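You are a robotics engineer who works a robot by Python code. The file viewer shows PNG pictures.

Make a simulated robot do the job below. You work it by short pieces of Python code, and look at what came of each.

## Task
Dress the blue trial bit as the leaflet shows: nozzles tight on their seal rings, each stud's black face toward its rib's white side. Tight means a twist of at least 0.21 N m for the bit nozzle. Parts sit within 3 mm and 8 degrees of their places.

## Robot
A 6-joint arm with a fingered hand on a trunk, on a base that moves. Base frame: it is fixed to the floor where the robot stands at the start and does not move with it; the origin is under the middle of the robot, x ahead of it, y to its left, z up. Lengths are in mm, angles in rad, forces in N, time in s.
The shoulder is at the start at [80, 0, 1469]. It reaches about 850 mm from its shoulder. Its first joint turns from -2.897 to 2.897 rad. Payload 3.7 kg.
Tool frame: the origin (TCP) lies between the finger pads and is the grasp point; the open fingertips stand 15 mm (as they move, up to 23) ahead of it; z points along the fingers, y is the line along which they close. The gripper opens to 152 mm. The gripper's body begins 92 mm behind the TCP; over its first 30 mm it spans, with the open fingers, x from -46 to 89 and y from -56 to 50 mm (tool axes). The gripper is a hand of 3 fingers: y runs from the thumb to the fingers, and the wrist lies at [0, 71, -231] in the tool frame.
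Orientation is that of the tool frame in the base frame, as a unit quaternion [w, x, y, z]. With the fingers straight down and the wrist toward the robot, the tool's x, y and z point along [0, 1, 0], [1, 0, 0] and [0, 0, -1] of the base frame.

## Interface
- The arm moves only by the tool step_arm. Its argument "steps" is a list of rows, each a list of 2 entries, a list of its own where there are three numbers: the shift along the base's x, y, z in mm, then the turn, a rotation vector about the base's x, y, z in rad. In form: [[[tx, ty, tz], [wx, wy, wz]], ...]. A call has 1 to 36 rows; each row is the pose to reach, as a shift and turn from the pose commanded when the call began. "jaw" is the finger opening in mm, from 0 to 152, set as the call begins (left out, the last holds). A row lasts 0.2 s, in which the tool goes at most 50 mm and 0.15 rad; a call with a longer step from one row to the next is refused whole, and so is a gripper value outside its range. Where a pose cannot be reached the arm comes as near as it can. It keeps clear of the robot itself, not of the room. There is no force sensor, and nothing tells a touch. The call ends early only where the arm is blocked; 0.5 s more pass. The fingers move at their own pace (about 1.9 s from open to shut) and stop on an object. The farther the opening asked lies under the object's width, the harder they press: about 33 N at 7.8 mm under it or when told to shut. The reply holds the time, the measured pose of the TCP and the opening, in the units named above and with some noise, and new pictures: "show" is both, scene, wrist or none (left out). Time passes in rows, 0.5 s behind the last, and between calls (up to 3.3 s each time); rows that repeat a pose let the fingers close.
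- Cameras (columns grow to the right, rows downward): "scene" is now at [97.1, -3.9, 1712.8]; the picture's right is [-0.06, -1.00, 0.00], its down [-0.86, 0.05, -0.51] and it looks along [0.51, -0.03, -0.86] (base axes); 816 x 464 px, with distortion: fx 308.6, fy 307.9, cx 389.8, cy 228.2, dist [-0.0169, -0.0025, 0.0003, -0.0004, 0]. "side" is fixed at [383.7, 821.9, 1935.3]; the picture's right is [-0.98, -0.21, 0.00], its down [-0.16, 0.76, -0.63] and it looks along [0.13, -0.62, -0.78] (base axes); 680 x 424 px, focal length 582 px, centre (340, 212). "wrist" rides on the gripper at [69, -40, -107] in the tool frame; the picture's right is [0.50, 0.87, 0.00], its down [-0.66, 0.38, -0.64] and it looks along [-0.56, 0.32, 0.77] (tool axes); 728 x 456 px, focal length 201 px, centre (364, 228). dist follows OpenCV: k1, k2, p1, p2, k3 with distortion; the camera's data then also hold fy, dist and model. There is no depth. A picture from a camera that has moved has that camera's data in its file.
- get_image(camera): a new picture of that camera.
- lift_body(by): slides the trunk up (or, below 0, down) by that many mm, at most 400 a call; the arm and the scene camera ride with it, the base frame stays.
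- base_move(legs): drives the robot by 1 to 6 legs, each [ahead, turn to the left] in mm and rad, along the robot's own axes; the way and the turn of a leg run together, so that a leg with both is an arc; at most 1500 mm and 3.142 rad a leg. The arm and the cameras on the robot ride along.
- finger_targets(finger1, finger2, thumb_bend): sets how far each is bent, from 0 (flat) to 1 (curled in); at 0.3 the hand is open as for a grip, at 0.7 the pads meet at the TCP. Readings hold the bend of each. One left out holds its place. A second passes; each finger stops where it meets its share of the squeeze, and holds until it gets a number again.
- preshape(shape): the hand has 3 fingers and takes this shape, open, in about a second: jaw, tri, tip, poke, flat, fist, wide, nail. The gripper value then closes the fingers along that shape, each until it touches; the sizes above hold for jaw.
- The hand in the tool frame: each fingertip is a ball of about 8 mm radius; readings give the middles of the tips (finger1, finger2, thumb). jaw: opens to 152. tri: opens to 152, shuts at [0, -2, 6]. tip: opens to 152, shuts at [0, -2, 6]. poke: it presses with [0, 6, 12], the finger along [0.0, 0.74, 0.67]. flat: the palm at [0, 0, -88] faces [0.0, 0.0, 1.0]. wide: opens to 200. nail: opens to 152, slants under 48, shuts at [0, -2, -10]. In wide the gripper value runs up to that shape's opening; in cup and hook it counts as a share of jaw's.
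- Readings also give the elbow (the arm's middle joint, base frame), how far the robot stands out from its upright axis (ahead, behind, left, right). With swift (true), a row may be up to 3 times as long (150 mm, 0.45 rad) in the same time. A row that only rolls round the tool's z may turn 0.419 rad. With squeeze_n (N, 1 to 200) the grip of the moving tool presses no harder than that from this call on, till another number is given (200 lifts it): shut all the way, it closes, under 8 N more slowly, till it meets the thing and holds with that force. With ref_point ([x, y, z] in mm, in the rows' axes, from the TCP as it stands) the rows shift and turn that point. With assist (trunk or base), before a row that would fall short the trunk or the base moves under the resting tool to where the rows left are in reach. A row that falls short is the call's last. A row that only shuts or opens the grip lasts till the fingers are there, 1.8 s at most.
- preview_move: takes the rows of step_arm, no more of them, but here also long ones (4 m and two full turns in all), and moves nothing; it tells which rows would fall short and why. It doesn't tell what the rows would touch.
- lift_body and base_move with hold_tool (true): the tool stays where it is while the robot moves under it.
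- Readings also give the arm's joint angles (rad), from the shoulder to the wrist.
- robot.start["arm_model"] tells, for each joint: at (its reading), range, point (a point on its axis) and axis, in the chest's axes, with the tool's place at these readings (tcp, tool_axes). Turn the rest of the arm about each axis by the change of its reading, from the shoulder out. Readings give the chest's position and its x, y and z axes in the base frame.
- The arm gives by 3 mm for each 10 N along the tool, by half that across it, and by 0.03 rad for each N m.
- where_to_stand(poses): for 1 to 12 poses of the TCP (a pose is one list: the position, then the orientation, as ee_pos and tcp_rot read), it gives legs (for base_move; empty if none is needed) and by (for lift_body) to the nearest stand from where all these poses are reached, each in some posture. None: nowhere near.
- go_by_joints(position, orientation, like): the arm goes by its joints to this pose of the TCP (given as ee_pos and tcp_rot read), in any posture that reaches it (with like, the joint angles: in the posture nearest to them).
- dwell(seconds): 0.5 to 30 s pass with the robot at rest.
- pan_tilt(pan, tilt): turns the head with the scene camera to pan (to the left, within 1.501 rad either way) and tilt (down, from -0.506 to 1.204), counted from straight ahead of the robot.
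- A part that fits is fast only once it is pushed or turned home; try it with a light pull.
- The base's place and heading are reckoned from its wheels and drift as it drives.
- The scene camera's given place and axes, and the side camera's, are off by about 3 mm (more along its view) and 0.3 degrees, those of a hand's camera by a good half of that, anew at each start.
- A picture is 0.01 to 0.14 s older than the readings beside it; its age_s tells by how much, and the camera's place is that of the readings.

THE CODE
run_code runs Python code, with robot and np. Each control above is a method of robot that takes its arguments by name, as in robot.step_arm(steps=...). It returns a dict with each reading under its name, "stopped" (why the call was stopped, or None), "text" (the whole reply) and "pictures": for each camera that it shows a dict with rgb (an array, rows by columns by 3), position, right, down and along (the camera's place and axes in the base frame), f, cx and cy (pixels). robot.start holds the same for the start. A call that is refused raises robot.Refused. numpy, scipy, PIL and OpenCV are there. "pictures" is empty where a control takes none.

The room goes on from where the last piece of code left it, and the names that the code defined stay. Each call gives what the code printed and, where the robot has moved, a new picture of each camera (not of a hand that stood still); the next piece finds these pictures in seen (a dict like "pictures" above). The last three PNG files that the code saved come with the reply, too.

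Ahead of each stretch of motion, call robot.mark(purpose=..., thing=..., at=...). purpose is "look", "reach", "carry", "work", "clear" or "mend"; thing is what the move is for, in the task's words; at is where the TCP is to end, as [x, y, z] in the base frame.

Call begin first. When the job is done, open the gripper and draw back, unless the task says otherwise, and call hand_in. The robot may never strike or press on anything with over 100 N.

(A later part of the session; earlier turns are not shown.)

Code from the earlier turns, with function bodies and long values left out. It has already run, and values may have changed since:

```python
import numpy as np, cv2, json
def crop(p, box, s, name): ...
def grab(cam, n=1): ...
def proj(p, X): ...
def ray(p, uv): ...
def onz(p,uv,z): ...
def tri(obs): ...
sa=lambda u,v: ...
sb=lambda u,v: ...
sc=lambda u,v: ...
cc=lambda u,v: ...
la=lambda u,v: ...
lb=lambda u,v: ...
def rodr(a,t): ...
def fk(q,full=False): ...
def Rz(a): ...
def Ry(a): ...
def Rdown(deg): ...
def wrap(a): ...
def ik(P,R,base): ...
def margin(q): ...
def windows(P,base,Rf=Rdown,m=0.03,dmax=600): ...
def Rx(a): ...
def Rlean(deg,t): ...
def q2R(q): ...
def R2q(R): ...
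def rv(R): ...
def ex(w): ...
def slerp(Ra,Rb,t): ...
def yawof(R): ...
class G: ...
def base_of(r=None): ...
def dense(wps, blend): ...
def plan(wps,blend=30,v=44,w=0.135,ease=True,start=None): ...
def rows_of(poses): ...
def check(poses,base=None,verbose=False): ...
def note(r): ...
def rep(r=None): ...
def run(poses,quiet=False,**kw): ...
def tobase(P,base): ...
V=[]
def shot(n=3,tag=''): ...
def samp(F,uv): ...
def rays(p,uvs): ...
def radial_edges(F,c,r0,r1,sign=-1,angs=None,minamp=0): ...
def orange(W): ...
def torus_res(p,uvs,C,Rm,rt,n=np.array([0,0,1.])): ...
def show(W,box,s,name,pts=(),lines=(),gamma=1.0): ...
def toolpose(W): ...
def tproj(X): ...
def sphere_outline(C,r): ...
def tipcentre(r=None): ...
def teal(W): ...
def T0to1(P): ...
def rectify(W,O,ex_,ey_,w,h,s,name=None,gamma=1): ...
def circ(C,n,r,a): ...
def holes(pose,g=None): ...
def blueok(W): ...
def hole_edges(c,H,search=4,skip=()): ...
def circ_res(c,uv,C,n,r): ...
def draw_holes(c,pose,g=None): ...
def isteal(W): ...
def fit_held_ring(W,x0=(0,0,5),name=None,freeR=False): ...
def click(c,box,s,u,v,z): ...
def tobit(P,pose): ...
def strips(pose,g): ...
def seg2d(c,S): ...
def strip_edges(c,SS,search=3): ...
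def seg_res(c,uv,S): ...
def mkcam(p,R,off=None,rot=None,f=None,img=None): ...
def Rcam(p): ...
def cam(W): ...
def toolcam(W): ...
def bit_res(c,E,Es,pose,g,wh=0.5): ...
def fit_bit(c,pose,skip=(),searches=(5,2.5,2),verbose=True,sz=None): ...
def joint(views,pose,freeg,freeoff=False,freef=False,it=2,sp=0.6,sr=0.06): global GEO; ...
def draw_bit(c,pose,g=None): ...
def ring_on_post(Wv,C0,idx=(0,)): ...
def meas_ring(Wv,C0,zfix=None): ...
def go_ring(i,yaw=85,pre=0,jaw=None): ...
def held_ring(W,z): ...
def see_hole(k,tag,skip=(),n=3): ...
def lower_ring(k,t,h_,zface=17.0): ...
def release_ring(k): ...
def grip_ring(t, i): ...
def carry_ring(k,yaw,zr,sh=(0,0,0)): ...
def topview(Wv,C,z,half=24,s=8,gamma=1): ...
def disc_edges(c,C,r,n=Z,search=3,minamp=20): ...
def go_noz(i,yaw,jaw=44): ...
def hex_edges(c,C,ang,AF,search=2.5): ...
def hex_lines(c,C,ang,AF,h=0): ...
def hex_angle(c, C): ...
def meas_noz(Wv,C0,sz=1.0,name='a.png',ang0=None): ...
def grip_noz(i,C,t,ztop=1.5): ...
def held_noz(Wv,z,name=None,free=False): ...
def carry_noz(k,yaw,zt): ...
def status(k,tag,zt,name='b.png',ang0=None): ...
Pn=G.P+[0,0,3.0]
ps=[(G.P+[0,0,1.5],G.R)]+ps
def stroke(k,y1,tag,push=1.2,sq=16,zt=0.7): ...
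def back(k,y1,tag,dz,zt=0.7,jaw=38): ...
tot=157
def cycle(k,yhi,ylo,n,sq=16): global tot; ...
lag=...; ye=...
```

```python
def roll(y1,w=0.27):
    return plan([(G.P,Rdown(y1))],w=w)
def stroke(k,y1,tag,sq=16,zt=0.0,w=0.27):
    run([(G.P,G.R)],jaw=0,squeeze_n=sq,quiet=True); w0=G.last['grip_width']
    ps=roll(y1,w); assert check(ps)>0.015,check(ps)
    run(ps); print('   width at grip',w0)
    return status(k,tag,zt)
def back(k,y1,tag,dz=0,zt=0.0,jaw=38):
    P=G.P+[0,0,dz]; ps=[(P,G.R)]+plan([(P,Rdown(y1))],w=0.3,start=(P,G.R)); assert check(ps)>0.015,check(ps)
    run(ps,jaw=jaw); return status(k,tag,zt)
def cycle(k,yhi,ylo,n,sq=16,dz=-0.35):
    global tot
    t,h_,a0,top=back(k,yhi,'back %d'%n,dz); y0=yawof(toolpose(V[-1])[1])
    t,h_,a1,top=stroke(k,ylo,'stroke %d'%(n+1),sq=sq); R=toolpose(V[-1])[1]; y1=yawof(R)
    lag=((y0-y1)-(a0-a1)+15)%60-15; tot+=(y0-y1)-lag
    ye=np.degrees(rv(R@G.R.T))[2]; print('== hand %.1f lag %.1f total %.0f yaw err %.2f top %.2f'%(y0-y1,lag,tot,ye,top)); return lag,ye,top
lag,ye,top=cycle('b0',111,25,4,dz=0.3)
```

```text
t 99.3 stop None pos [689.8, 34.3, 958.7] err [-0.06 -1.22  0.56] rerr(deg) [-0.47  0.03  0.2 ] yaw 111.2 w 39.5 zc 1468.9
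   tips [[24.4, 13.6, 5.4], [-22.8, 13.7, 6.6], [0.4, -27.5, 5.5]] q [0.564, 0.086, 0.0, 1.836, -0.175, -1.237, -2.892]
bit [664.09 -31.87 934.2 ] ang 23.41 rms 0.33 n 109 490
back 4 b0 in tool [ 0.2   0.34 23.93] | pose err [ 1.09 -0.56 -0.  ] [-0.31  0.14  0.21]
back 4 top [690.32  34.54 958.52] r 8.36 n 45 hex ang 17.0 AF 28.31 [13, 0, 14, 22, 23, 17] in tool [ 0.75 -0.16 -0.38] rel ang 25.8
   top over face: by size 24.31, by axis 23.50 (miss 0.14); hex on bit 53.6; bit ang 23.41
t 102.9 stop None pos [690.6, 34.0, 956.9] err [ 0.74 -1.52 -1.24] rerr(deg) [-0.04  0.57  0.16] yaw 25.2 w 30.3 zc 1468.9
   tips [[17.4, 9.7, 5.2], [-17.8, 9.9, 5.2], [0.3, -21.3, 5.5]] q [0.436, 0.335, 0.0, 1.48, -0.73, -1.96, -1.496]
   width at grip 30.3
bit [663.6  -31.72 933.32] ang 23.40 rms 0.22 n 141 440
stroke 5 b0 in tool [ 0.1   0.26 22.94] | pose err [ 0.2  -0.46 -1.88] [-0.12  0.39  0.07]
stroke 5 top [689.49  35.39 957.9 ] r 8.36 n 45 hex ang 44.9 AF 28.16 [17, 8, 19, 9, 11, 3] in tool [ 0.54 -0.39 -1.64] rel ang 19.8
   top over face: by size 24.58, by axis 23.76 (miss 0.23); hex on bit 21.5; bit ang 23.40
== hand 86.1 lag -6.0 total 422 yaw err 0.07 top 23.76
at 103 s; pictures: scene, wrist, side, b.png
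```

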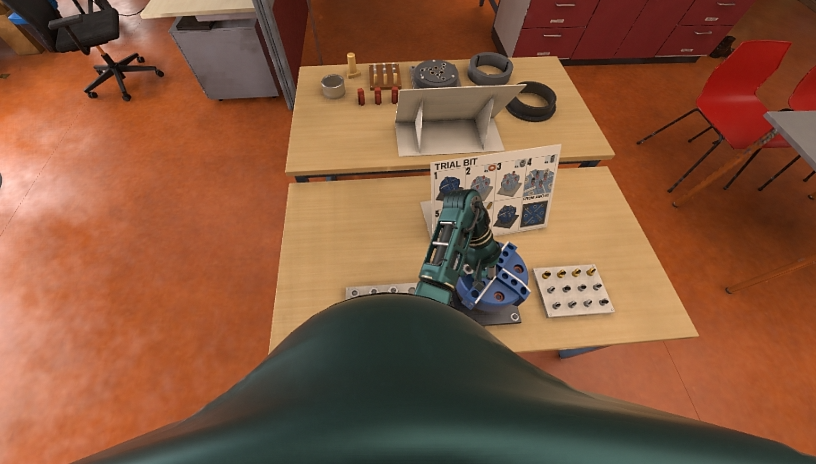

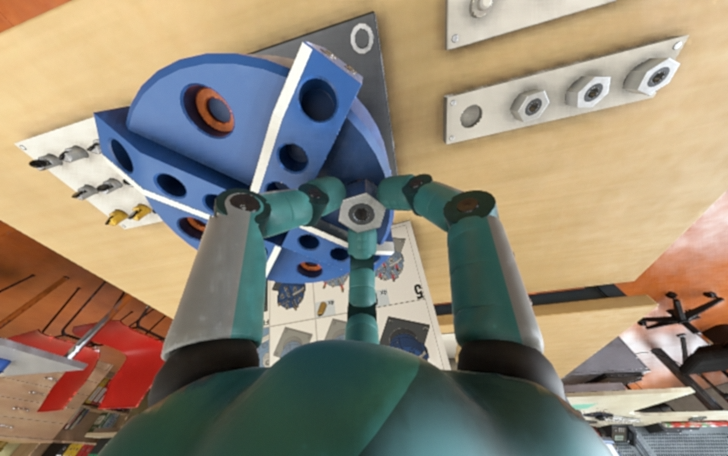

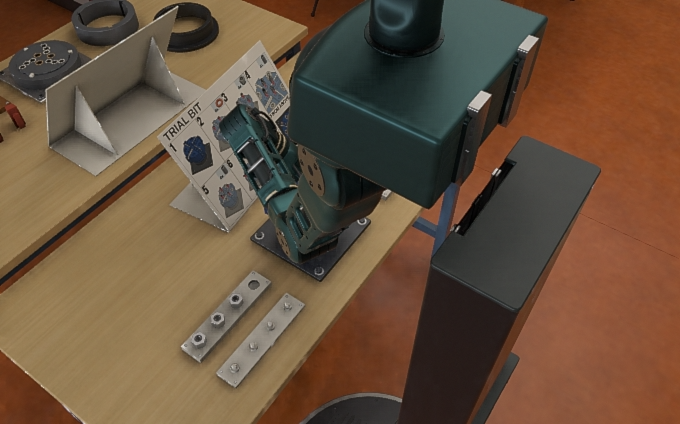

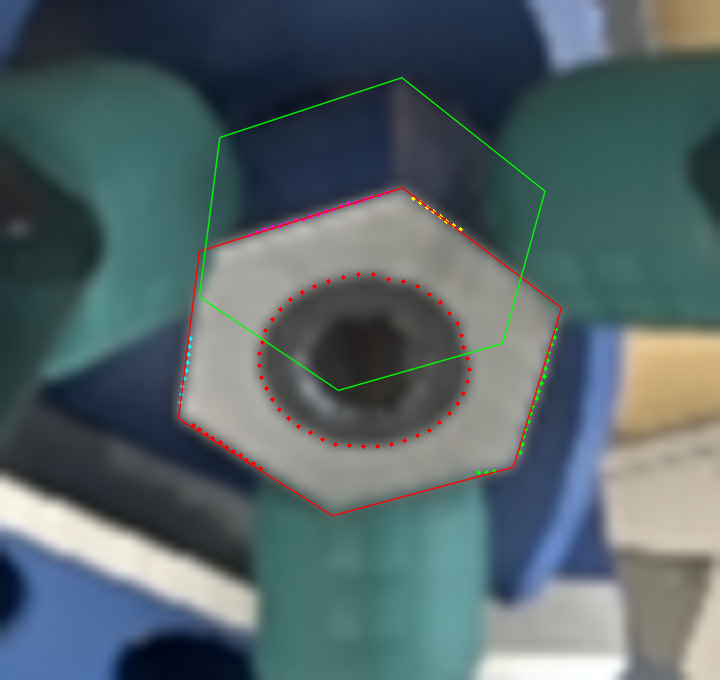

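```python
for n in range(5,8):
    lag,ye,top=cycle('b0',111,25,n,dz=0.0)
    if lag>13 or ye>0.45: break
```

```text
t 106.1 stop None pos [691.2, 33.9, 957.6] err [ 1.34 -1.62 -0.54] rerr(deg) [-0.23 -0.04 -0.13] yaw 110.9 w 38.9 zc 1468.9
   tips [[23.3, 12.6, 5.4], [-24.0, 14.8, 6.0], [0.4, -27.1, 5.8]] q [0.564, 0.087, 0.0, 1.831, -0.176, -1.237, -2.885]
bit [662.55 -31.55 934.66] ang 23.34 rms 0.36 n 113 496
back 5 b0 in tool [ 0.53  0.41 23.13] | pose err [-0.1  -0.24 -0.34] [-0.29 -0.01 -0.28]
back 5 top [688.71  34.68 958.73] r 8.36 n 45 hex ang 44.8 AF 28.27 [2, 4, 19, 24, 20, 17] in tool [ 1.2  -0.19 -0.93] rel ang -5.9
   top over face: by size 24.06, by axis 22.96 (miss 0.12); hex on bit 21.5; bit ang 23.34
t 109.6 stop None pos [690.5, 33.7, 956.8] err [ 0.64 -1.82 -1.34] rerr(deg) [0.06 0.1  0.  ] yaw 25.0 w 24.2 zc 1467.9
   tips [[18.1, 9.7, 6.9], [-17.2, 10.1, 5.1], [0.3, -19.0, 6.1]] q [0.438, 0.335, 0.0, 1.48, -0.724, -1.96, -1.496]
   width at grip 24.0
bit [663.02 -32.79 935.79] ang 23.45 rms 0.24 n 149 445
stroke 6 b0 in tool [ 0.37  0.44 22.8 ] | pose err [-0.58 -1.88  0.46] [ 0.07  0.14 -0.  ]
stroke 6 top [688.99  34.2  959.72] r 8.36 n 45 hex ang 20.6 AF 27.91 [14, 3, 24, 0, 18, 0] in tool [ 0.64 -0.03 -1.13] rel ang -4.4
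   top over face: by size 23.93, by axis 23.38 (miss 0.26); hex on bit 57.1; bit ang 23.45
== hand 85.7 lag 1.5 total 507 yaw err -0.00 top 23.38
t 112.4 stop None pos [692.0, 34.8, 959.6] err [ 2.14 -0.72  1.46] rerr(deg) [-0.36  0.05  0.09] yaw 111.1 w 37.1 zc 1468.9
   tips [[23.6, 13.7, 5.3], [-22.9, 12.8, 5.8], [-0.1, -27.1, 5.8]] q [0.562, 0.086, 0.0, 1.838, -0.176, -1.239, -2.89]
bit [663.18 -31.5  935.11] ang 23.43 rms 0.35 n 111 488
back 6 b0 in tool [ 1.05  0.18 24.05] | pose err [0.81 0.33 1.03] [-0.44 -0.04  0.23]
back 6 top [689.26  34.81 958.76] r 8.36 n 45 hex ang 20.4 AF 28.17 [13, 0, 18, 22, 22, 17] in tool [ 1.69 -0.45  0.41] rel ang 29.2
   top over face: by size 23.64, by axis 22.58 (miss 0.11); hex on bit 57.0; bit ang 23.43
t 115.2 stop None pos [691.1, 33.9, 958.5] err [ 1.24 -1.62  0.36] rerr(deg) [-0.17  0.38 -0.25] yaw 24.7 w 28.3 zc 1468.1
   tips [[19.0, 10.8, 6.3], [-17.9, 10.8, 4.6], [0.5, -22.5, 5.6]] q [0.438, 0.335, 0.0, 1.484, -0.73, -1.962, -1.492]
   width at grip 27.7
bit [662.61 -30.71 935.31] ang 23.47 rms 0.23 n 153 445
stroke 7 b0 in tool [ 0.9   0.33 23.61] | pose err [-0.62 -0.12  0.79] [-0.23  0.32 -0.24]
stroke 7 top [688.44  36.36 959.11] r 8.36 n 45 hex ang 56.0 AF 28.08 [14, 14, 15, 13, 7, 8] in tool [ 1.2  -0.32 -0.18] rel ang -28.8
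   top over face: by size 23.80, by axis 23.05 (miss 0.27); hex on bit 32.5; bit ang 23.47
== hand 86.5 lag 2.1 total 591 yaw err -0.24 top 23.05
t 117.9 stop None pos [690.4, 35.0, 957.2] err [ 0.54 -0.52 -0.94] rerr(deg) [-0.47  0.03 -0.02] yaw 111.0 w 38.5 zc 1468.3
   tips [[22.8, 13.2, 5.7], [-22.8, 13.2, 6.1], [0.1, -27.1, 5.4]] q [0.564, 0.084, 0.0, 1.836, -0.176, -1.239, -2.887]
bit [663.72 -32.2  934.7 ] ang 23.43 rms 0.34 n 113 496
back 7 b0 in tool [ 0.28 -0.35 23.5 ] | pose err [ 0.45 -0.25  0.06] [-0.21 -0.03 -0.01]
back 7 top [689.95  34.17 957.98] r 8.36 n 45 hex ang 54.5 AF 28.46 [0, 10, 20, 24, 19, 18] in tool [ 0.73 -0.89  0.22] rel ang 3.5
   top over face: by size 23.28, by axis 22.43 (miss 0.19); hex on bit 31.1; bit ang 23.43
t 120.9 stop None pos [691.2, 35.1, 957.1] err [ 1.34 -0.42 -1.04] rerr(deg) [-0.39  0.25 -0.35] yaw 24.7 w 26.4 zc 1468.8
   tips [[16.4, 10.0, 5.4], [-16.4, 9.9, 6.2], [-0.5, -20.2, 5.1]] q [0.435, 0.333, 0.0, 1.482, -0.73, -1.96, -1.489]
   width at grip 26.5
bit [663.09 -31.91 933.77] ang 23.41 rms 0.23 n 162 442
stroke 8 b0 in tool [ 0.4  -0.32 22.69] | pose err [ 0.33 -0.58 -1.67] [-0.33  0.36 -0.21]
stroke 8 top [689.17  35.04 956.99] r 8.36 n 45 hex ang 28.5 AF 28.02 [17, 0, 24, 0, 18, 0] in tool [ 0.51 -0.89 -0.52] rel ang 3.7
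   top over face: by size 23.22, by axis 22.76 (miss 0.26); hex on bit 5.1; bit ang 23.41
== hand 86.2 lag 0.2 total 677 yaw err -0.21 top 22.76
at 121 s; pictures: scene, wrist, side, b.png
```

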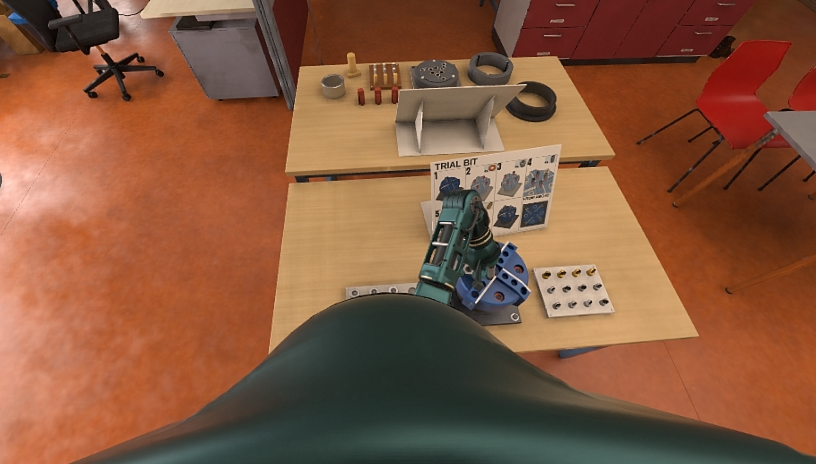

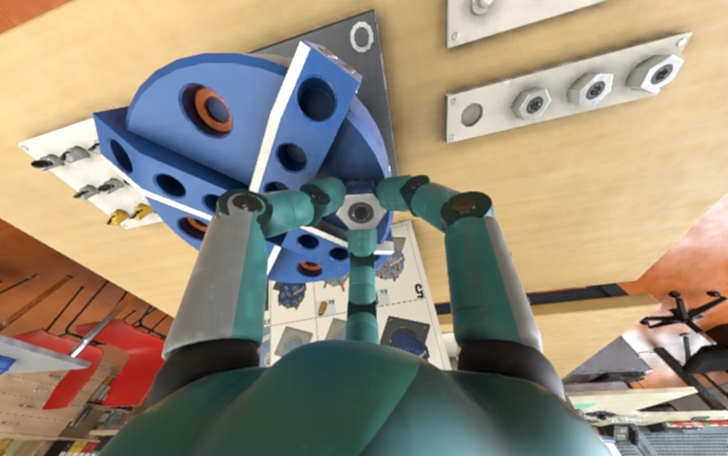

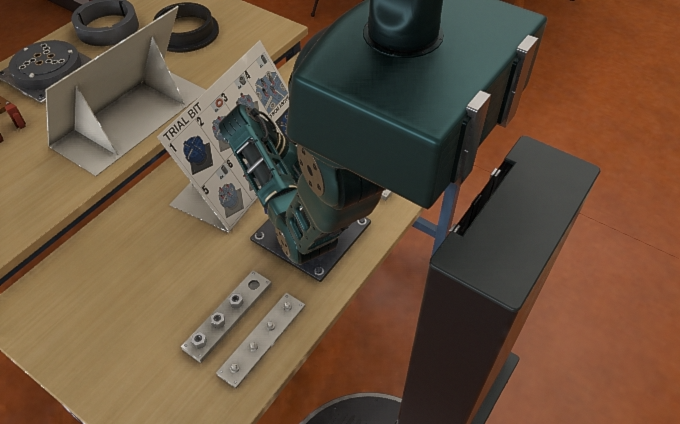

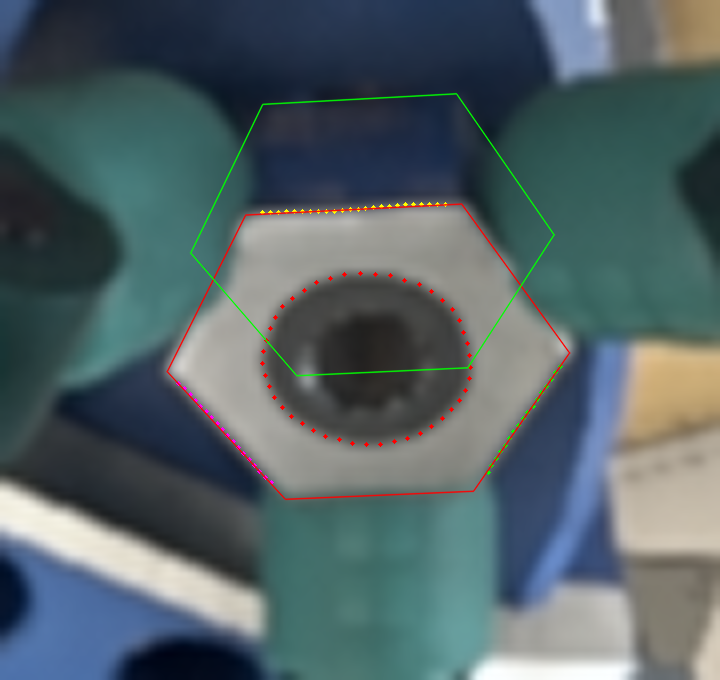

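```python
for n in range(8,12):
    lag,ye,top=cycle('b0',111,25,n,dz=-0.3)
    if lag>13 or ye>0.45: break
```

```text
t 123.8 stop None pos [690.9, 35.0, 956.5] err [ 1.04 -0.52 -1.34] rerr(deg) [-0.29  0.3  -0.27] yaw 110.7 w 37.1 zc 1469.6
   tips [[22.8, 12.6, 5.7], [-23.9, 12.9, 6.0], [0.0, -27.2, 6.5]] q [0.56, 0.086, 0.0, 1.831, -0.185, -1.237, -2.882]
bit [662.84 -31.93 934.76] ang 23.39 rms 0.32 n 111 497
back 8 b0 in tool [-0.    0.1  22.64] | pose err [-0.39 -0.45 -0.44] [-0.4   0.2  -0.27]
back 8 top [688.92  34.26 957.91] r 8.36 n 45 hex ang 29.0 AF 28.19 [9, 1, 17, 23, 21, 16] in tool [ 0.81 -0.57 -0.51] rel ang -21.7
   top over face: by size 23.16, by axis 21.94 (miss 0.16); hex on bit 5.7; bit ang 23.39
t 127.4 stop None pos [691.0, 35.1, 956.3] err [ 1.14 -0.42 -1.54] rerr(deg) [-0.14  0.63 -0.09] yaw 24.9 w 27.2 zc 1469.5
   tips [[16.8, 10.7, 4.8], [-18.2, 10.2, 4.7], [0.7, -20.0, 5.7]] q [0.433, 0.335, 0.0, 1.478, -0.731, -1.962, -1.491]
   width at grip 27.4
bit [662.73 -32.14 934.55] ang 23.41 rms 0.23 n 151 438
stroke 9 b0 in tool [ 0.05  0.12 22.77] | pose err [-0.55 -0.75 -0.51] [-0.16  0.44 -0.13]
stroke 9 top [688.45  35.15 958.09] r 8.36 n 45 hex ang 13.0 AF 27.77 [11, 5, 21, 3, 17, 0] in tool [ 0.7  -0.62 -0.76] rel ang -11.9
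   top over face: by size 23.54, by axis 22.40 (miss 0.19); hex on bit 49.6; bit ang 23.41
== hand 85.9 lag 9.8 total 753 yaw err -0.13 top 22.40
t 131.0 stop None pos [689.9, 35.1, 957.4] err [ 0.04 -0.42 -0.14] rerr(deg) [-0.23 -0.04 -0.13] yaw 110.9 w 37.7 zc 1468.3
   tips [[23.4, 13.9, 5.5], [-22.6, 13.8, 5.5], [-0.5, -27.2, 6.2]] q [0.564, 0.084, 0.0, 1.833, -0.178, -1.236, -2.885]
bit [663.13 -31.83 934.19] ang 23.43 rms 0.36 n 119 499
back 9 b0 in tool [-0.42 -0.45 22.27] | pose err [-0.74 -0.02 -1.08] [-0.27  0.17 -0.19]
back 9 top [689.21  34.47 957.01] r 8.36 n 45 hex ang 12.7 AF 28.28 [17, 0, 14, 22, 23, 18] in tool [ 0.28 -1.   -0.54] rel ang 21.9
   top over face: by size 22.82, by axis 21.76 (miss 0.13); hex on bit 49.3; bit ang 23.43
t 134.9 stop None pos [690.4, 35.2, 957.0] err [ 0.54 -0.32 -0.54] rerr(deg) [-0.3   0.6  -0.09] yaw 24.9 w 27.7 zc 1468.4
   tips [[17.2, 9.6, 5.6], [-17.9, 10.2, 4.3], [0.4, -20.6, 5.3]] q [0.435, 0.335, 0.0, 1.477, -0.731, -1.958, -1.491]
   width at grip 27.2
bit [663.16 -31.76 933.99] ang 23.33 rms 0.23 n 154 442
stroke 10 b0 in tool [-0.24  0.22 22.14] | pose err [-0.21 -0.16 -1.41] [-0.25  0.51 -0.16]
stroke 10 top [689.42  35.02 956.31] r 8.36 n 45 hex ang 41.5 AF 28.23 [17, 5, 19, 8, 13, 0] in tool [-0.21 -0.36 -0.18] rel ang 16.6
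   top over face: by size 22.32, by axis 22.05 (miss 0.30); hex on bit 18.2; bit ang 23.33
== hand 86.0 lag -5.2 total 844 yaw err -0.16 top 22.05
t 137.8 stop None pos [691.1, 35.6, 958.4] err [1.24 0.08 1.16] rerr(deg) [-0.43 -0.2   0.2 ] yaw 111.2 w 38.6 zc 1468.3
   tips [[23.1, 13.3, 6.3], [-24.2, 14.0, 6.2], [0.1, -27.5, 5.9]] q [0.565, 0.082, 0.0, 1.84, -0.171, -1.236, -2.892]
bit [664.24 -31.7  934.12] ang 23.42 rms 0.34 n 114 488
back 10 b0 in tool [ 0.37 -0.23 23.77] | pose err [1.05 0.22 0.65] [-0.35 -0.18  0.25]
back 10 top [690.46  34.71 956.33] r 8.36 n 45 hex ang 41.9 AF 28.40 [7, 6, 19, 24, 20, 17] in tool [ 0.8  -0.78  1.56] rel ang -9.3
   top over face: by size 22.22, by axis 21.38 (miss 0.15); hex on bit 18.5; bit ang 23.42
t 140.8 stop None pos [692.2, 34.7, 956.9] err [ 2.34 -0.82 -0.34] rerr(deg) [ 0.25  0.39 -0.35] yaw 24.7 w 25.7 zc 1468.8
   tips [[16.0, 10.3, 4.7], [-16.8, 9.2, 5.3], [-0.3, -19.8, 6.5]] q [0.438, 0.339, 0.0, 1.477, -0.726, -1.963, -1.496]
   width at grip 24.7
bit [662.89 -32.19 934.04] ang 23.30 rms 0.25 n 149 440
stroke 11 b0 in tool [ 0.35 -0.1  23.28] | pose err [ 0.02 -1.19  0.08] [ 0.24  0.35 -0.37]
stroke 11 top [688.95  34.82 956.52] r 8.36 n 45 hex ang 17.5 AF 27.76 [13, 1, 23, 0, 18, 0] in tool [ 0.82 -0.65  0.81] rel ang -7.1
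   top over face: by size 22.48, by axis 21.74 (miss 0.24); hex on bit 54.2; bit ang 23.30
== hand 86.6 lag 2.2 total 929 yaw err -0.37 top 21.74
t 144.4 stop None pos [689.4, 34.6, 957.2] err [-0.46 -0.92  0.26] rerr(deg) [-0.47  0.03 -0.13] yaw 110.9 w 38.3 zc 1469.0
   tips [[24.0, 13.6, 6.1], [-22.7, 14.1, 6.2], [-0.2, -27.2, 6.2]] q [0.564, 0.082, 0.0, 1.834, -0.178, -1.232, -2.887]
bit [662.16 -30.91 934.59] ang 23.44 rms 0.35 n 115 497
back 11 b0 in tool [-0.57 -0.37 21.95] | pose err [-1.89  0.86 -0.39] [-0.51  0.01 -0.04]
back 11 top [688.27  35.42 956.48] r 8.36 n 45 hex ang 17.8 AF 28.24 [15, 0, 16, 22, 22, 17] in tool [ 0.06 -1.01  0.08] rel ang 26.9
   top over face: by size 21.88, by axis 20.88 (miss 0.15); hex on bit 54.4; bit ang 23.44
t 148.6 stop None pos [690.6, 34.1, 955.1] err [ 0.74 -1.42 -1.84] rerr(deg) [0.15 0.45 0.  ] yaw 25.0 w 28.5 zc 1469.0
   tips [[18.8, 9.7, 5.9], [-19.3, 10.6, 5.9], [0.9, -21.3, 5.2]] q [0.436, 0.339, 0.0, 1.471, -0.726, -1.958, -1.494]
   width at grip 29.6
bit [662.36 -31.25 933.89] ang 23.57 rms 0.24 n 141 449
stroke 12 b0 in tool [ 0.16 -0.43 21.93] | pose err [-0.51  0.23 -1.12] [0.16 0.57 0.11]
stroke 12 top [688.21  35.75 955.71] r 8.36 n 45 hex ang 45.1 AF 28.11 [16, 8, 18, 8, 12, 2] in tool [ 0.48 -1.03  0.12] rel ang 20.0
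   top over face: by size 21.81, by axis 21.31 (miss 0.29); hex on bit 21.5; bit ang 23.57
== hand 85.8 lag -6.9 total 1021 yaw err 0.11 top 21.31
at 149 s; pictures: scene, wrist, side, b.png
```

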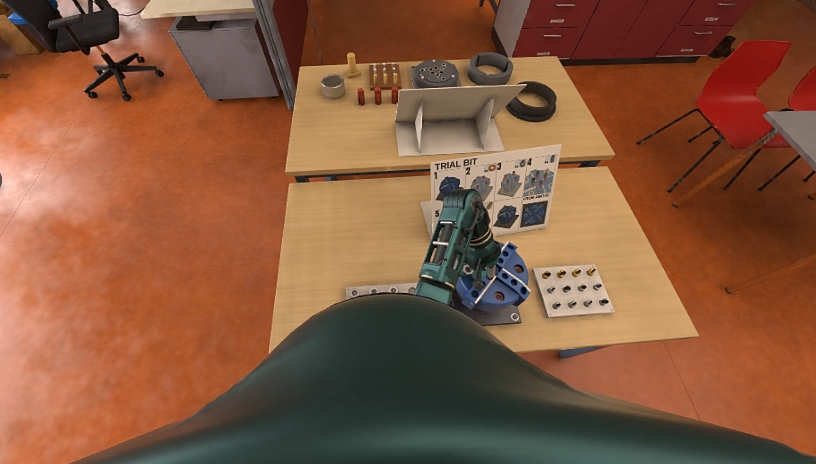

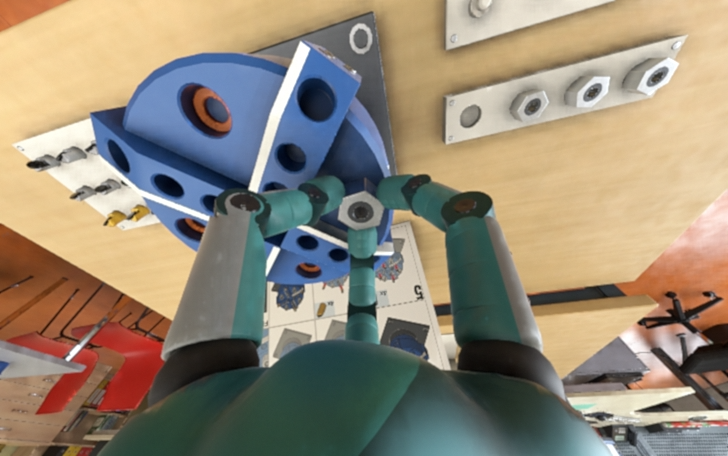

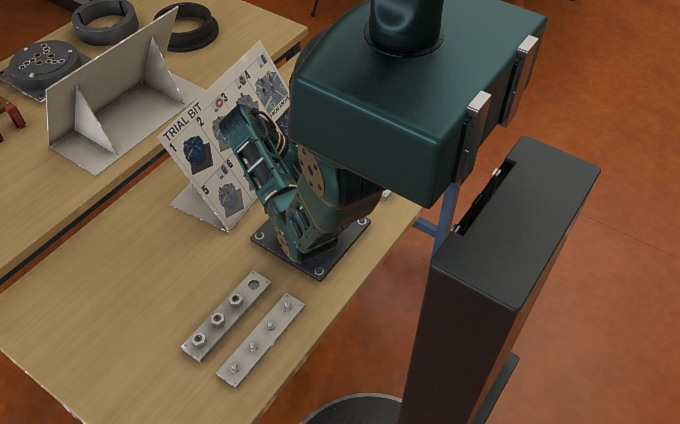

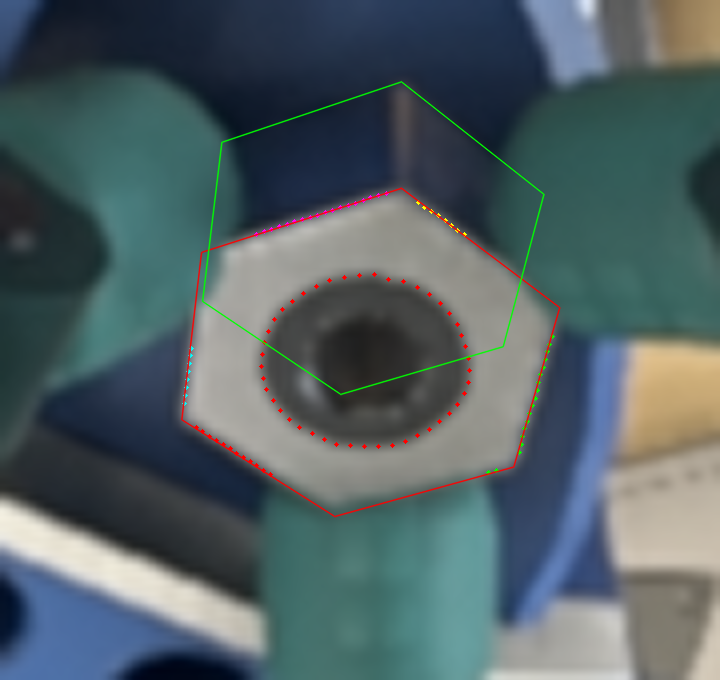

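```python
def back(k,y1,tag,dz=0,zt=1.0,jaw=36):
    P=G.P+[0,0,dz]; ps=[(P,G.R)]+plan([(P,Rdown(y1))],w=0.3,start=(P,G.R)); assert check(ps)>0.015,check(ps)
    run(ps,jaw=jaw); return status(k,tag,zt)
for n in range(12,16):
    lag,ye,top=cycle('b0',111,25,n,dz=-0.1)
    if lag>13 or ye>0.45: break
```

```text
t 151.3 stop None pos [690.5, 34.0, 959.6] err [ 0.64 -1.52  2.76] rerr(deg) [-0.34 -0.06 -0.02] yaw 111.0 w 35.5 zc 1469.0
   tips [[22.0, 13.5, 5.9], [-21.8, 13.0, 6.1], [-0.1, -25.7, 6.5]] q [0.567, 0.084, 0.0, 1.838, -0.173, -1.237, -2.89]
bit [663.73 -30.3  932.49] ang 23.41 rms 0.39 n 130 495
back 12 b0 in tool [ 0.05  0.78 24.22] | pose err [ 0.62  0.58 -0.12] [-0.39 -0.16 -0.05]
back 12 top [689.88  36.   954.17] r 8.36 n 45 hex ang 44.1 AF 28.36 [2, 8, 18, 23, 20, 16] in tool [0.6  0.14 2.55] rel ang -6.9
   top over face: by size 21.67, by axis 20.65 (miss 0.16); hex on bit 20.7; bit ang 23.41
t 154.7 stop None pos [690.7, 33.6, 957.0] err [ 0.84 -1.92  0.16] rerr(deg) [-0.04  0.57  0.07] yaw 25.1 w 24.4 zc 1468.9
   tips [[17.5, 9.3, 5.7], [-16.8, 9.7, 5.1], [-0.2, -19.0, 5.7]] q [0.436, 0.337, 0.0, 1.48, -0.731, -1.962, -1.494]
   width at grip 24.0
bit [664.06 -32.29 933.53] ang 23.34 rms 0.24 n 153 437
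stroke 13 b0 in tool [ 0.45  0.61 23.37] | pose err [ 0.61 -1.53  0.06] [-0.08  0.5  -0.15]
stroke 13 top [690.07  34.75 955.24] r 8.36 n 45 hex ang 19.6 AF 27.76 [16, 0, 22, 0, 16, 0] in tool [ 0.85 -0.04  1.66] rel ang -5.3
   top over face: by size 21.72, by axis 20.95 (miss 0.24); hex on bit 56.3; bit ang 23.34
== hand 86.1 lag 1.6 total 1106 yaw err -0.15 top 20.95
t 157.5 stop None pos [688.9, 35.6, 956.0] err [-0.96  0.08 -0.74] rerr(deg) [-0.34 -0.06  0.09] yaw 111.1 w 36.9 zc 1468.2
   tips [[22.1, 13.4, 6.2], [-23.3, 13.0, 5.8], [0.4, -26.4, 5.8]] q [0.565, 0.082, 0.0, 1.834, -0.173, -1.232, -2.89]
bit [663.54 -31.35 933.32] ang 23.50 rms 0.38 n 112 497
back 13 b0 in tool [ 0.24 -0.16 22.43] | pose err [ 0.23  0.48 -0.98] [-0.34 -0.02  0.09]
back 13 top [689.59  35.   954.6 ] r 8.36 n 45 hex ang 20.2 AF 28.21 [13, 0, 17, 22, 22, 17] in tool [ 0.83 -0.75  1.16] rel ang 29.1
   top over face: by size 21.27, by axis 20.26 (miss 0.15); hex on bit 56.7; bit ang 23.50
t 160.3 stop None pos [689.5, 35.1, 955.3] err [-0.36 -0.42 -1.44] rerr(deg) [ 0.11  0.61 -0.25] yaw 24.8 w 29.8 zc 1467.9
   tips [[17.6, 11.3, 5.3], [-18.9, 11.4, 5.9], [0.0, -21.9, 4.8]] q [0.438, 0.339, 0.0, 1.473, -0.726, -1.962, -1.492]
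   width at grip 29.7
bit [663.5  -31.78 932.57] ang 23.43 rms 0.24 n 157 451
stroke 14 b0 in tool [ 0.16  0.06 22.01] | pose err [ 0.33 -0.62 -2.16] [ 0.26  0.55 -0.26]
stroke 14 top [689.34  35.3  954.01] r 8.36 n 45 hex ang 54.6 AF 28.00 [13, 14, 15, 12, 9, 6] in tool [ 0.71 -0.6   0.57] rel ang 29.9
   top over face: by size 21.44, by axis 20.62 (miss 0.27); hex on bit 31.2; bit ang 23.43
== hand 86.4 lag 0.8 total 1191 yaw err -0.26 top 20.62
t 162.9 stop None pos [689.9, 35.0, 958.0] err [ 0.04 -0.52  1.36] rerr(deg) [-0.25  0.07  0.09] yaw 111.1 w 36.1 zc 1469.3
   tips [[22.5, 12.7, 6.6], [-23.0, 12.5, 6.6], [-0.9, -25.7, 6.3]] q [0.565, 0.087, 0.0, 1.831, -0.173, -1.236, -2.894]
bit [663.28 -31.37 934.21] ang 23.55 rms 0.36 n 114 498
back 14 b0 in tool [-0.02  0.46 22.59] | pose err [-0.07 -0.2   0.16] [-0.29  0.1   0.33]
back 14 top [689.25  34.96 955.13] r 8.36 n 45 hex ang 53.2 AF 28.40 [0, 11, 19, 24, 19, 18] in tool [ 0.63 -0.14  1.67] rel ang 1.8
   top over face: by size 20.92, by axis 19.84 (miss 0.17); hex on bit 29.6; bit ang 23.55
t 166.1 stop None pos [689.3, 34.0, 956.0] err [-0.56 -1.52 -0.64] rerr(deg) [-0.11  0.47 -0.09] yaw 24.9 w 24.3 zc 1469.3
   tips [[16.6, 9.5, 5.5], [-17.6, 9.9, 6.7], [0.2, -18.7, 5.7]] q [0.435, 0.335, 0.0, 1.478, -0.73, -1.958, -1.491]
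   width at grip 25.1
bit [664.12 -31.47 935.23] ang 23.31 rms 0.23 n 149 442
stroke 15 b0 in tool [ 0.16  0.35 22.2 ] | pose err [ 0.77 -0.33  0.8 ] [-0.12  0.41 -0.17]
stroke 15 top [690.26  35.44 956.01] r 8.36 n 45 hex ang 27.8 AF 28.01 [18, 0, 23, 0, 17, 0] in tool [ 0.38 -0.22  1.43] rel ang 3.0
   top over face: by size 20.78, by axis 20.25 (miss 0.27); hex on bit 4.5; bit ang 23.31
== hand 86.5 lag 1.2 total 1277 yaw err -0.17 top 20.25
t 169.1 stop None pos [689.5, 35.5, 955.0] err [-0.36 -0.02 -1.54] rerr(deg) [-0.49  0.14 -0.13] yaw 110.9 w 35.2 zc 1469.6
   tips [[23.1, 13.2, 6.8], [-22.5, 12.8, 6.8], [-0.2, -26.0, 6.1]] q [0.562, 0.08, 0.0, 1.833, -0.182, -1.23, -2.883]
bit [663.76 -32.25 934.68] ang 23.43 rms 0.34 n 116 501
back 15 b0 in tool [-0.31 -0.96 21.28] | pose err [-0.24  0.14 -0.58] [-0.46  0.05 -0.16]
back 15 top [689.98  34.19 954.87] r 8.36 n 45 hex ang 27.5 AF 28.29 [11, 0, 18, 23, 19, 17] in tool [ 0.17 -1.5   1.09] rel ang -23.4
   top over face: by size 20.19, by axis 19.41 (miss 0.16); hex on bit 4.0; bit ang 23.43
t 171.9 stop None pos [691.1, 34.8, 954.7] err [ 1.24 -0.72 -1.84] rerr(deg) [-0.02  0.83 -0.19] yaw 24.8 w 27.1 zc 1467.2
   tips [[16.4, 10.0, 5.1], [-16.7, 9.6, 5.5], [0.2, -20.3, 4.5]] q [0.435, 0.337, 0.0, 1.47, -0.73, -1.958, -1.489]
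   width at grip 26.5
bit [664.2  -31.6  933.83] ang 23.60 rms 0.24 n 157 448
stroke 16 b0 in tool [ 0.39  0.04 20.81] | pose err [ 1.03 -0.45 -1.9 ] [-0.03  0.79 -0.08]
stroke 16 top [689.95  35.43 954.37] r 8.36 n 45 hex ang 10.6 AF 27.84 [10, 5, 20, 3, 16, 2] in tool [ 0.72 -0.7   0.28] rel ang -14.3
   top over face: by size 20.54, by axis 19.94 (miss 0.32); hex on bit 47.0; bit ang 23.60
== hand 85.9 lag 9.1 total 1354 yaw err -0.08 top 19.94
at 172 s; pictures: scene, wrist, side, b.png
```

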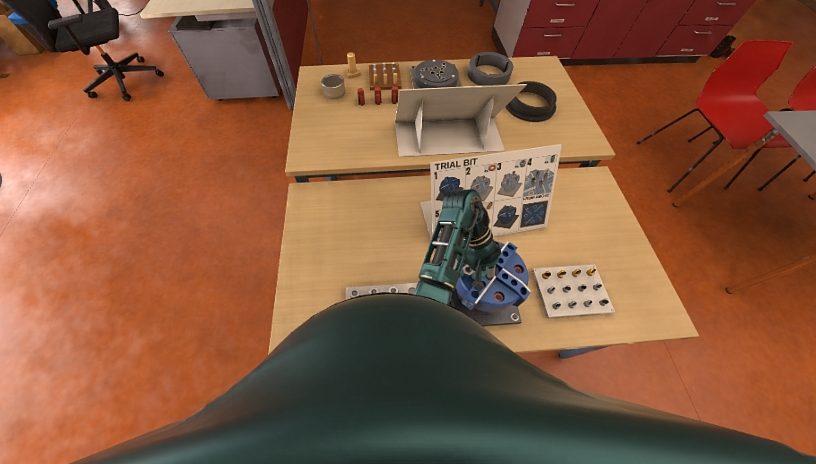

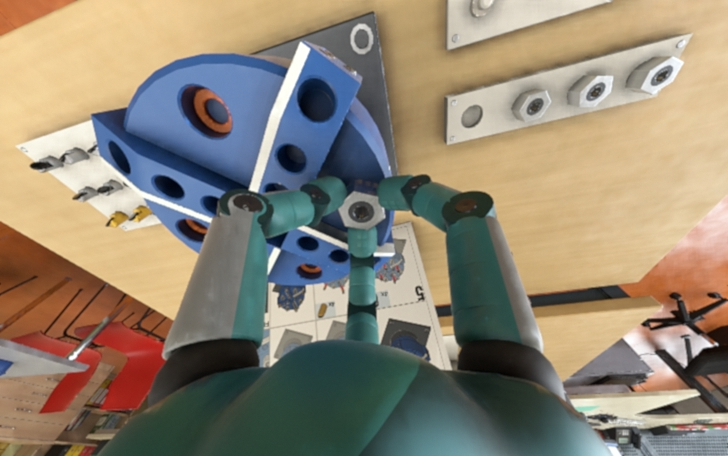

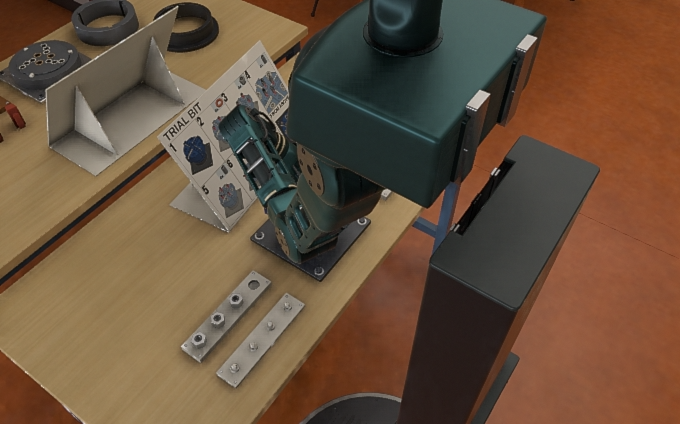

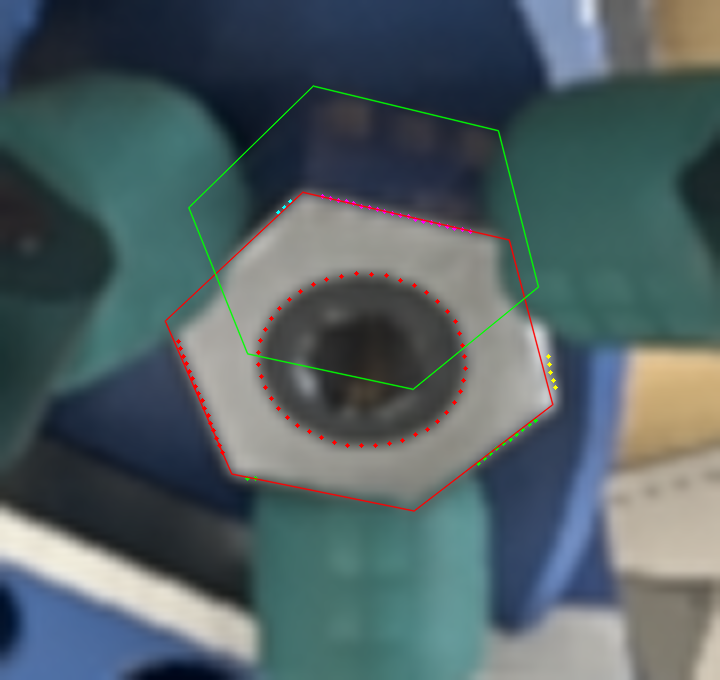

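```python
for n in range(16,19):
    lag,ye,top=cycle('b0',111,25,n,dz=0.0)
    if lag>13 or ye>0.3: break
```

```text
t 174.6 stop None pos [689.9, 35.4, 957.4] err [ 0.04 -0.12  0.86] rerr(deg) [-0.27  0.18 -0.02] yaw 111.0 w 36.2 zc 1468.0
   tips [[22.6, 12.7, 6.5], [-22.2, 13.1, 6.6], [0.3, -26.0, 6.0]] q [0.565, 0.082, 0.0, 1.833, -0.176, -1.236, -2.889]
bit [663.56 -32.35 934.29] ang 23.38 rms 0.34 n 132 502
back 16 b0 in tool [-1.12 -0.55 22.25] | pose err [-0.98 -0.69  0.01] [-0.33  0.11 -0.13]
back 16 top [689.83  34.08 954.18] r 8.36 n 45 hex ang 10.1 AF 28.41 [16, 0, 10, 21, 23, 18] in tool [-0.63 -1.04  2.37] rel ang 19.2
   top over face: by size 19.88, by axis 19.10 (miss 0.15); hex on bit 46.7; bit ang 23.38
t 177.4 stop None pos [690.0, 33.4, 957.0] err [ 0.14 -2.12  0.46] rerr(deg) [0.03 0.25 0.58] yaw 25.6 w 26.6 zc 1468.3
   tips [[17.9, 10.0, 5.1], [-18.0, 9.8, 5.0], [-0.2, -20.8, 5.9]] q [0.438, 0.332, 0.0, 1.484, -0.726, -1.95, -1.504]
   width at grip 27.2
bit [663.24 -32.56 933.93] ang 23.32 rms 0.23 n 163 447
stroke 17 b0 in tool [ 0.04  0.22 21.93] | pose err [-0.14 -1.29 -0.68] [-0.05  0.17  0.62]
stroke 17 top [689.28  34.41 954.28] r 8.36 n 45 hex ang 47.1 AF 28.15 [14, 8, 18, 7, 11, 4] in tool [ 0.35 -0.31  1.57] rel ang 21.5
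   top over face: by size 20.36, by axis 19.65 (miss 0.27); hex on bit 23.8; bit ang 23.32
== hand 85.2 lag 2.3 total 1437 yaw err 0.62 top 19.65
at 177 s; pictures: scene, wrist, side, b.png
```

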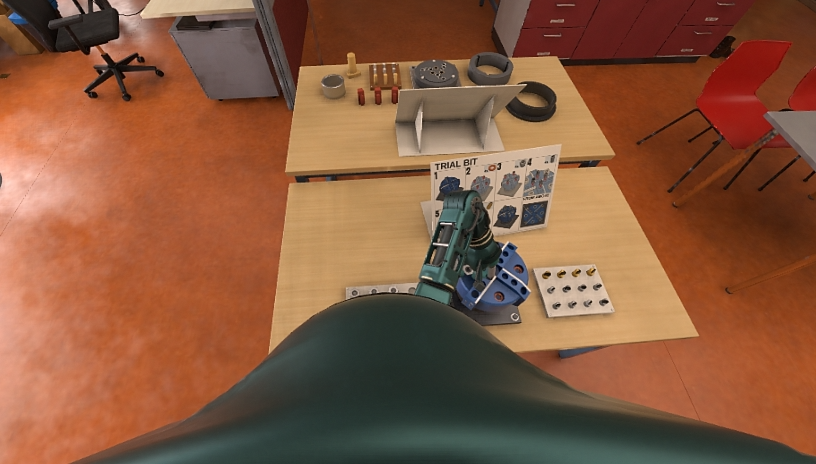

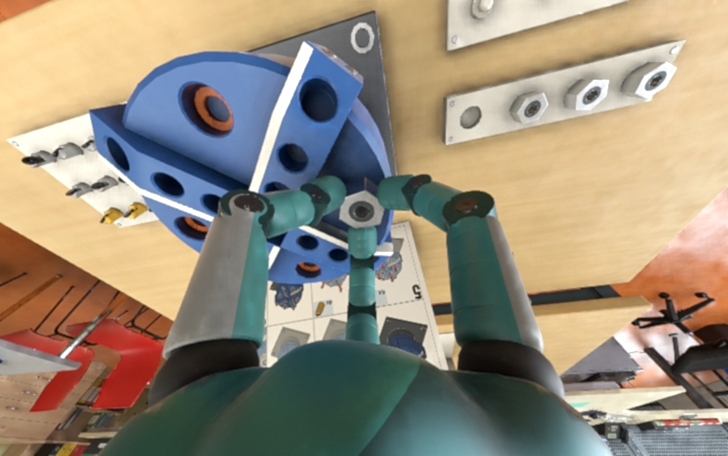

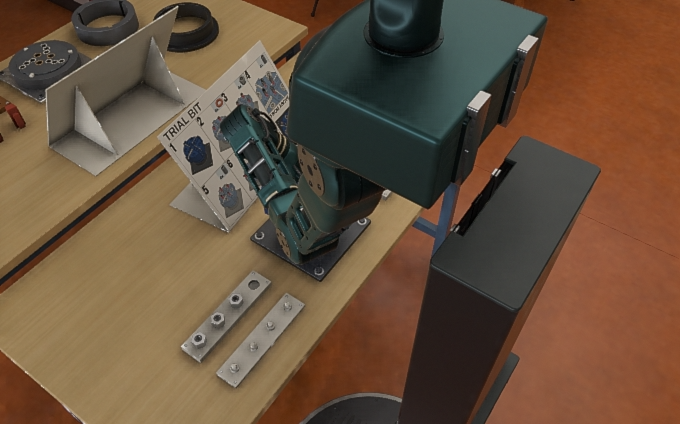

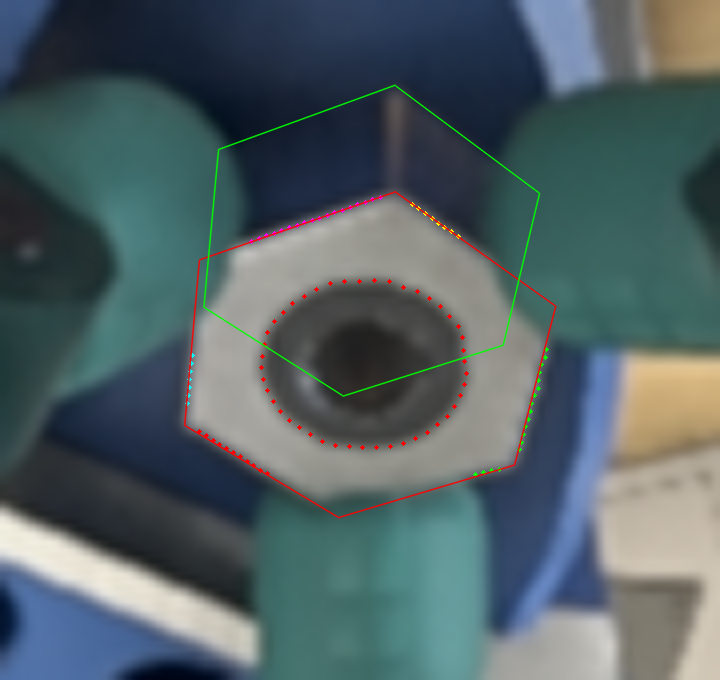

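```python
t,h_,a0,top=back('b0',97,'back 17',dz=0.0)
run([(G.P-[0,0,1.5],G.R)],jaw=0,squeeze_n=20)
t,h_,a1,top=status('b0','gripped for final',0.5)
run(plan([(G.P,Rdown(77))],w=0.09))
t,h_,a2,top=status('b0','final twist',0.5)
print('hex turned',(a0-a1+30)%60-30,(a1-a2+30)%60-30)
```

```text
t 180.0 stop None pos [689.6, 34.1, 956.8] err [-0.26 -1.42  0.26] rerr(deg) [-0.36  0.32 -0.  ] yaw 97.0 w 35.1 zc 1467.7
   tips [[22.7, 12.7, 7.1], [-21.8, 12.8, 5.7], [0.3, -26.6, 5.3]] q [0.515, 0.105, 0.0, 1.805, -0.363, -1.304, -2.609]
bit [663.91 -32.86 934.12] ang 23.50 rms 0.33 n 153 538
back 17 b0 in tool [-0.65  0.26 22.7 ] | pose err [-0.06 -1.6   0.3 ] [-0.33  0.26 -0.  ]
back 17 top [690.14  33.77 953.71] r 8.36 n 45 hex ang 48.5 AF 28.67 [3, 14, 20, 23, 16, 16] in tool [-0.34 -0.17  3.12] rel ang 11.5
   top over face: by size 19.59, by axis 19.10 (miss 0.19); hex on bit 25.0; bit ang 23.50
t 180.6 stop None pos [690.3, 34.6, 955.5] err [ 0.44 -0.92  0.46] rerr(deg) [-0.36  0.21 -0.35] yaw 96.7 w 23.7 zc 1467.8
   tips [[17.4, 11.4, 6.9], [-18.6, 11.3, 6.2], [0.1, -21.2, 6.6]] q [0.513, 0.105, 0.0, 1.801, -0.367, -1.299, -2.601]
bit [664.01 -31.19 935.69] ang 23.32 rms 0.33 n 156 551
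gripped for final b0 in tool [-0.1   0.18 21.16] | pose err [0.72 0.13 1.82] [-0.35  0.14 -0.31]
gripped for final top [690.28  35.22 955.66] r 8.36 n 45 hex ang 49.2 AF 28.62 [2, 15, 5, 23, 6, 14] in tool [ 0.35 -0.38  1.2 ] rel ang 12.5
   top over face: by size 19.97, by axis 19.19 (miss 0.22); hex on bit 25.9; bit ang 23.32
t 181.9 stop None pos [689.8, 35.0, 954.5] err [-0.06 -0.52 -0.54] rerr(deg) [-0.44  0.17  1.07] yaw 78.1 w 24.9 zc 1467.7
   tips [[17.2, 9.9, 5.1], [-16.9, 10.0, 6.0], [0.2, -20.2, 5.6]] q [0.463, 0.147, 0.0, 1.74, -0.555, -1.442, -2.264]
bit [663.22 -31.84 934.59] ang 22.98 rms 0.29 n 150 566
final twist b0 in tool [-0.04  0.06 20.13] | pose err [ 0.34 -0.56 -0.32] [-0.29  0.12  0.91]
final twist top [690.05  34.53 954.25] r 8.36 n 45 hex ang 34.2 AF 28.67 [2, 17, 5, 19, 5, 14] in tool [ 0.05 -0.45  0.47] rel ang 16.2
   top over face: by size 19.66, by axis 19.30 (miss 0.32); hex on bit 11.2; bit ang 22.98
hex turned -0.6788287309614915 15.016424668286952
at 182 s; pictures: scene, wrist, side, b.png
```

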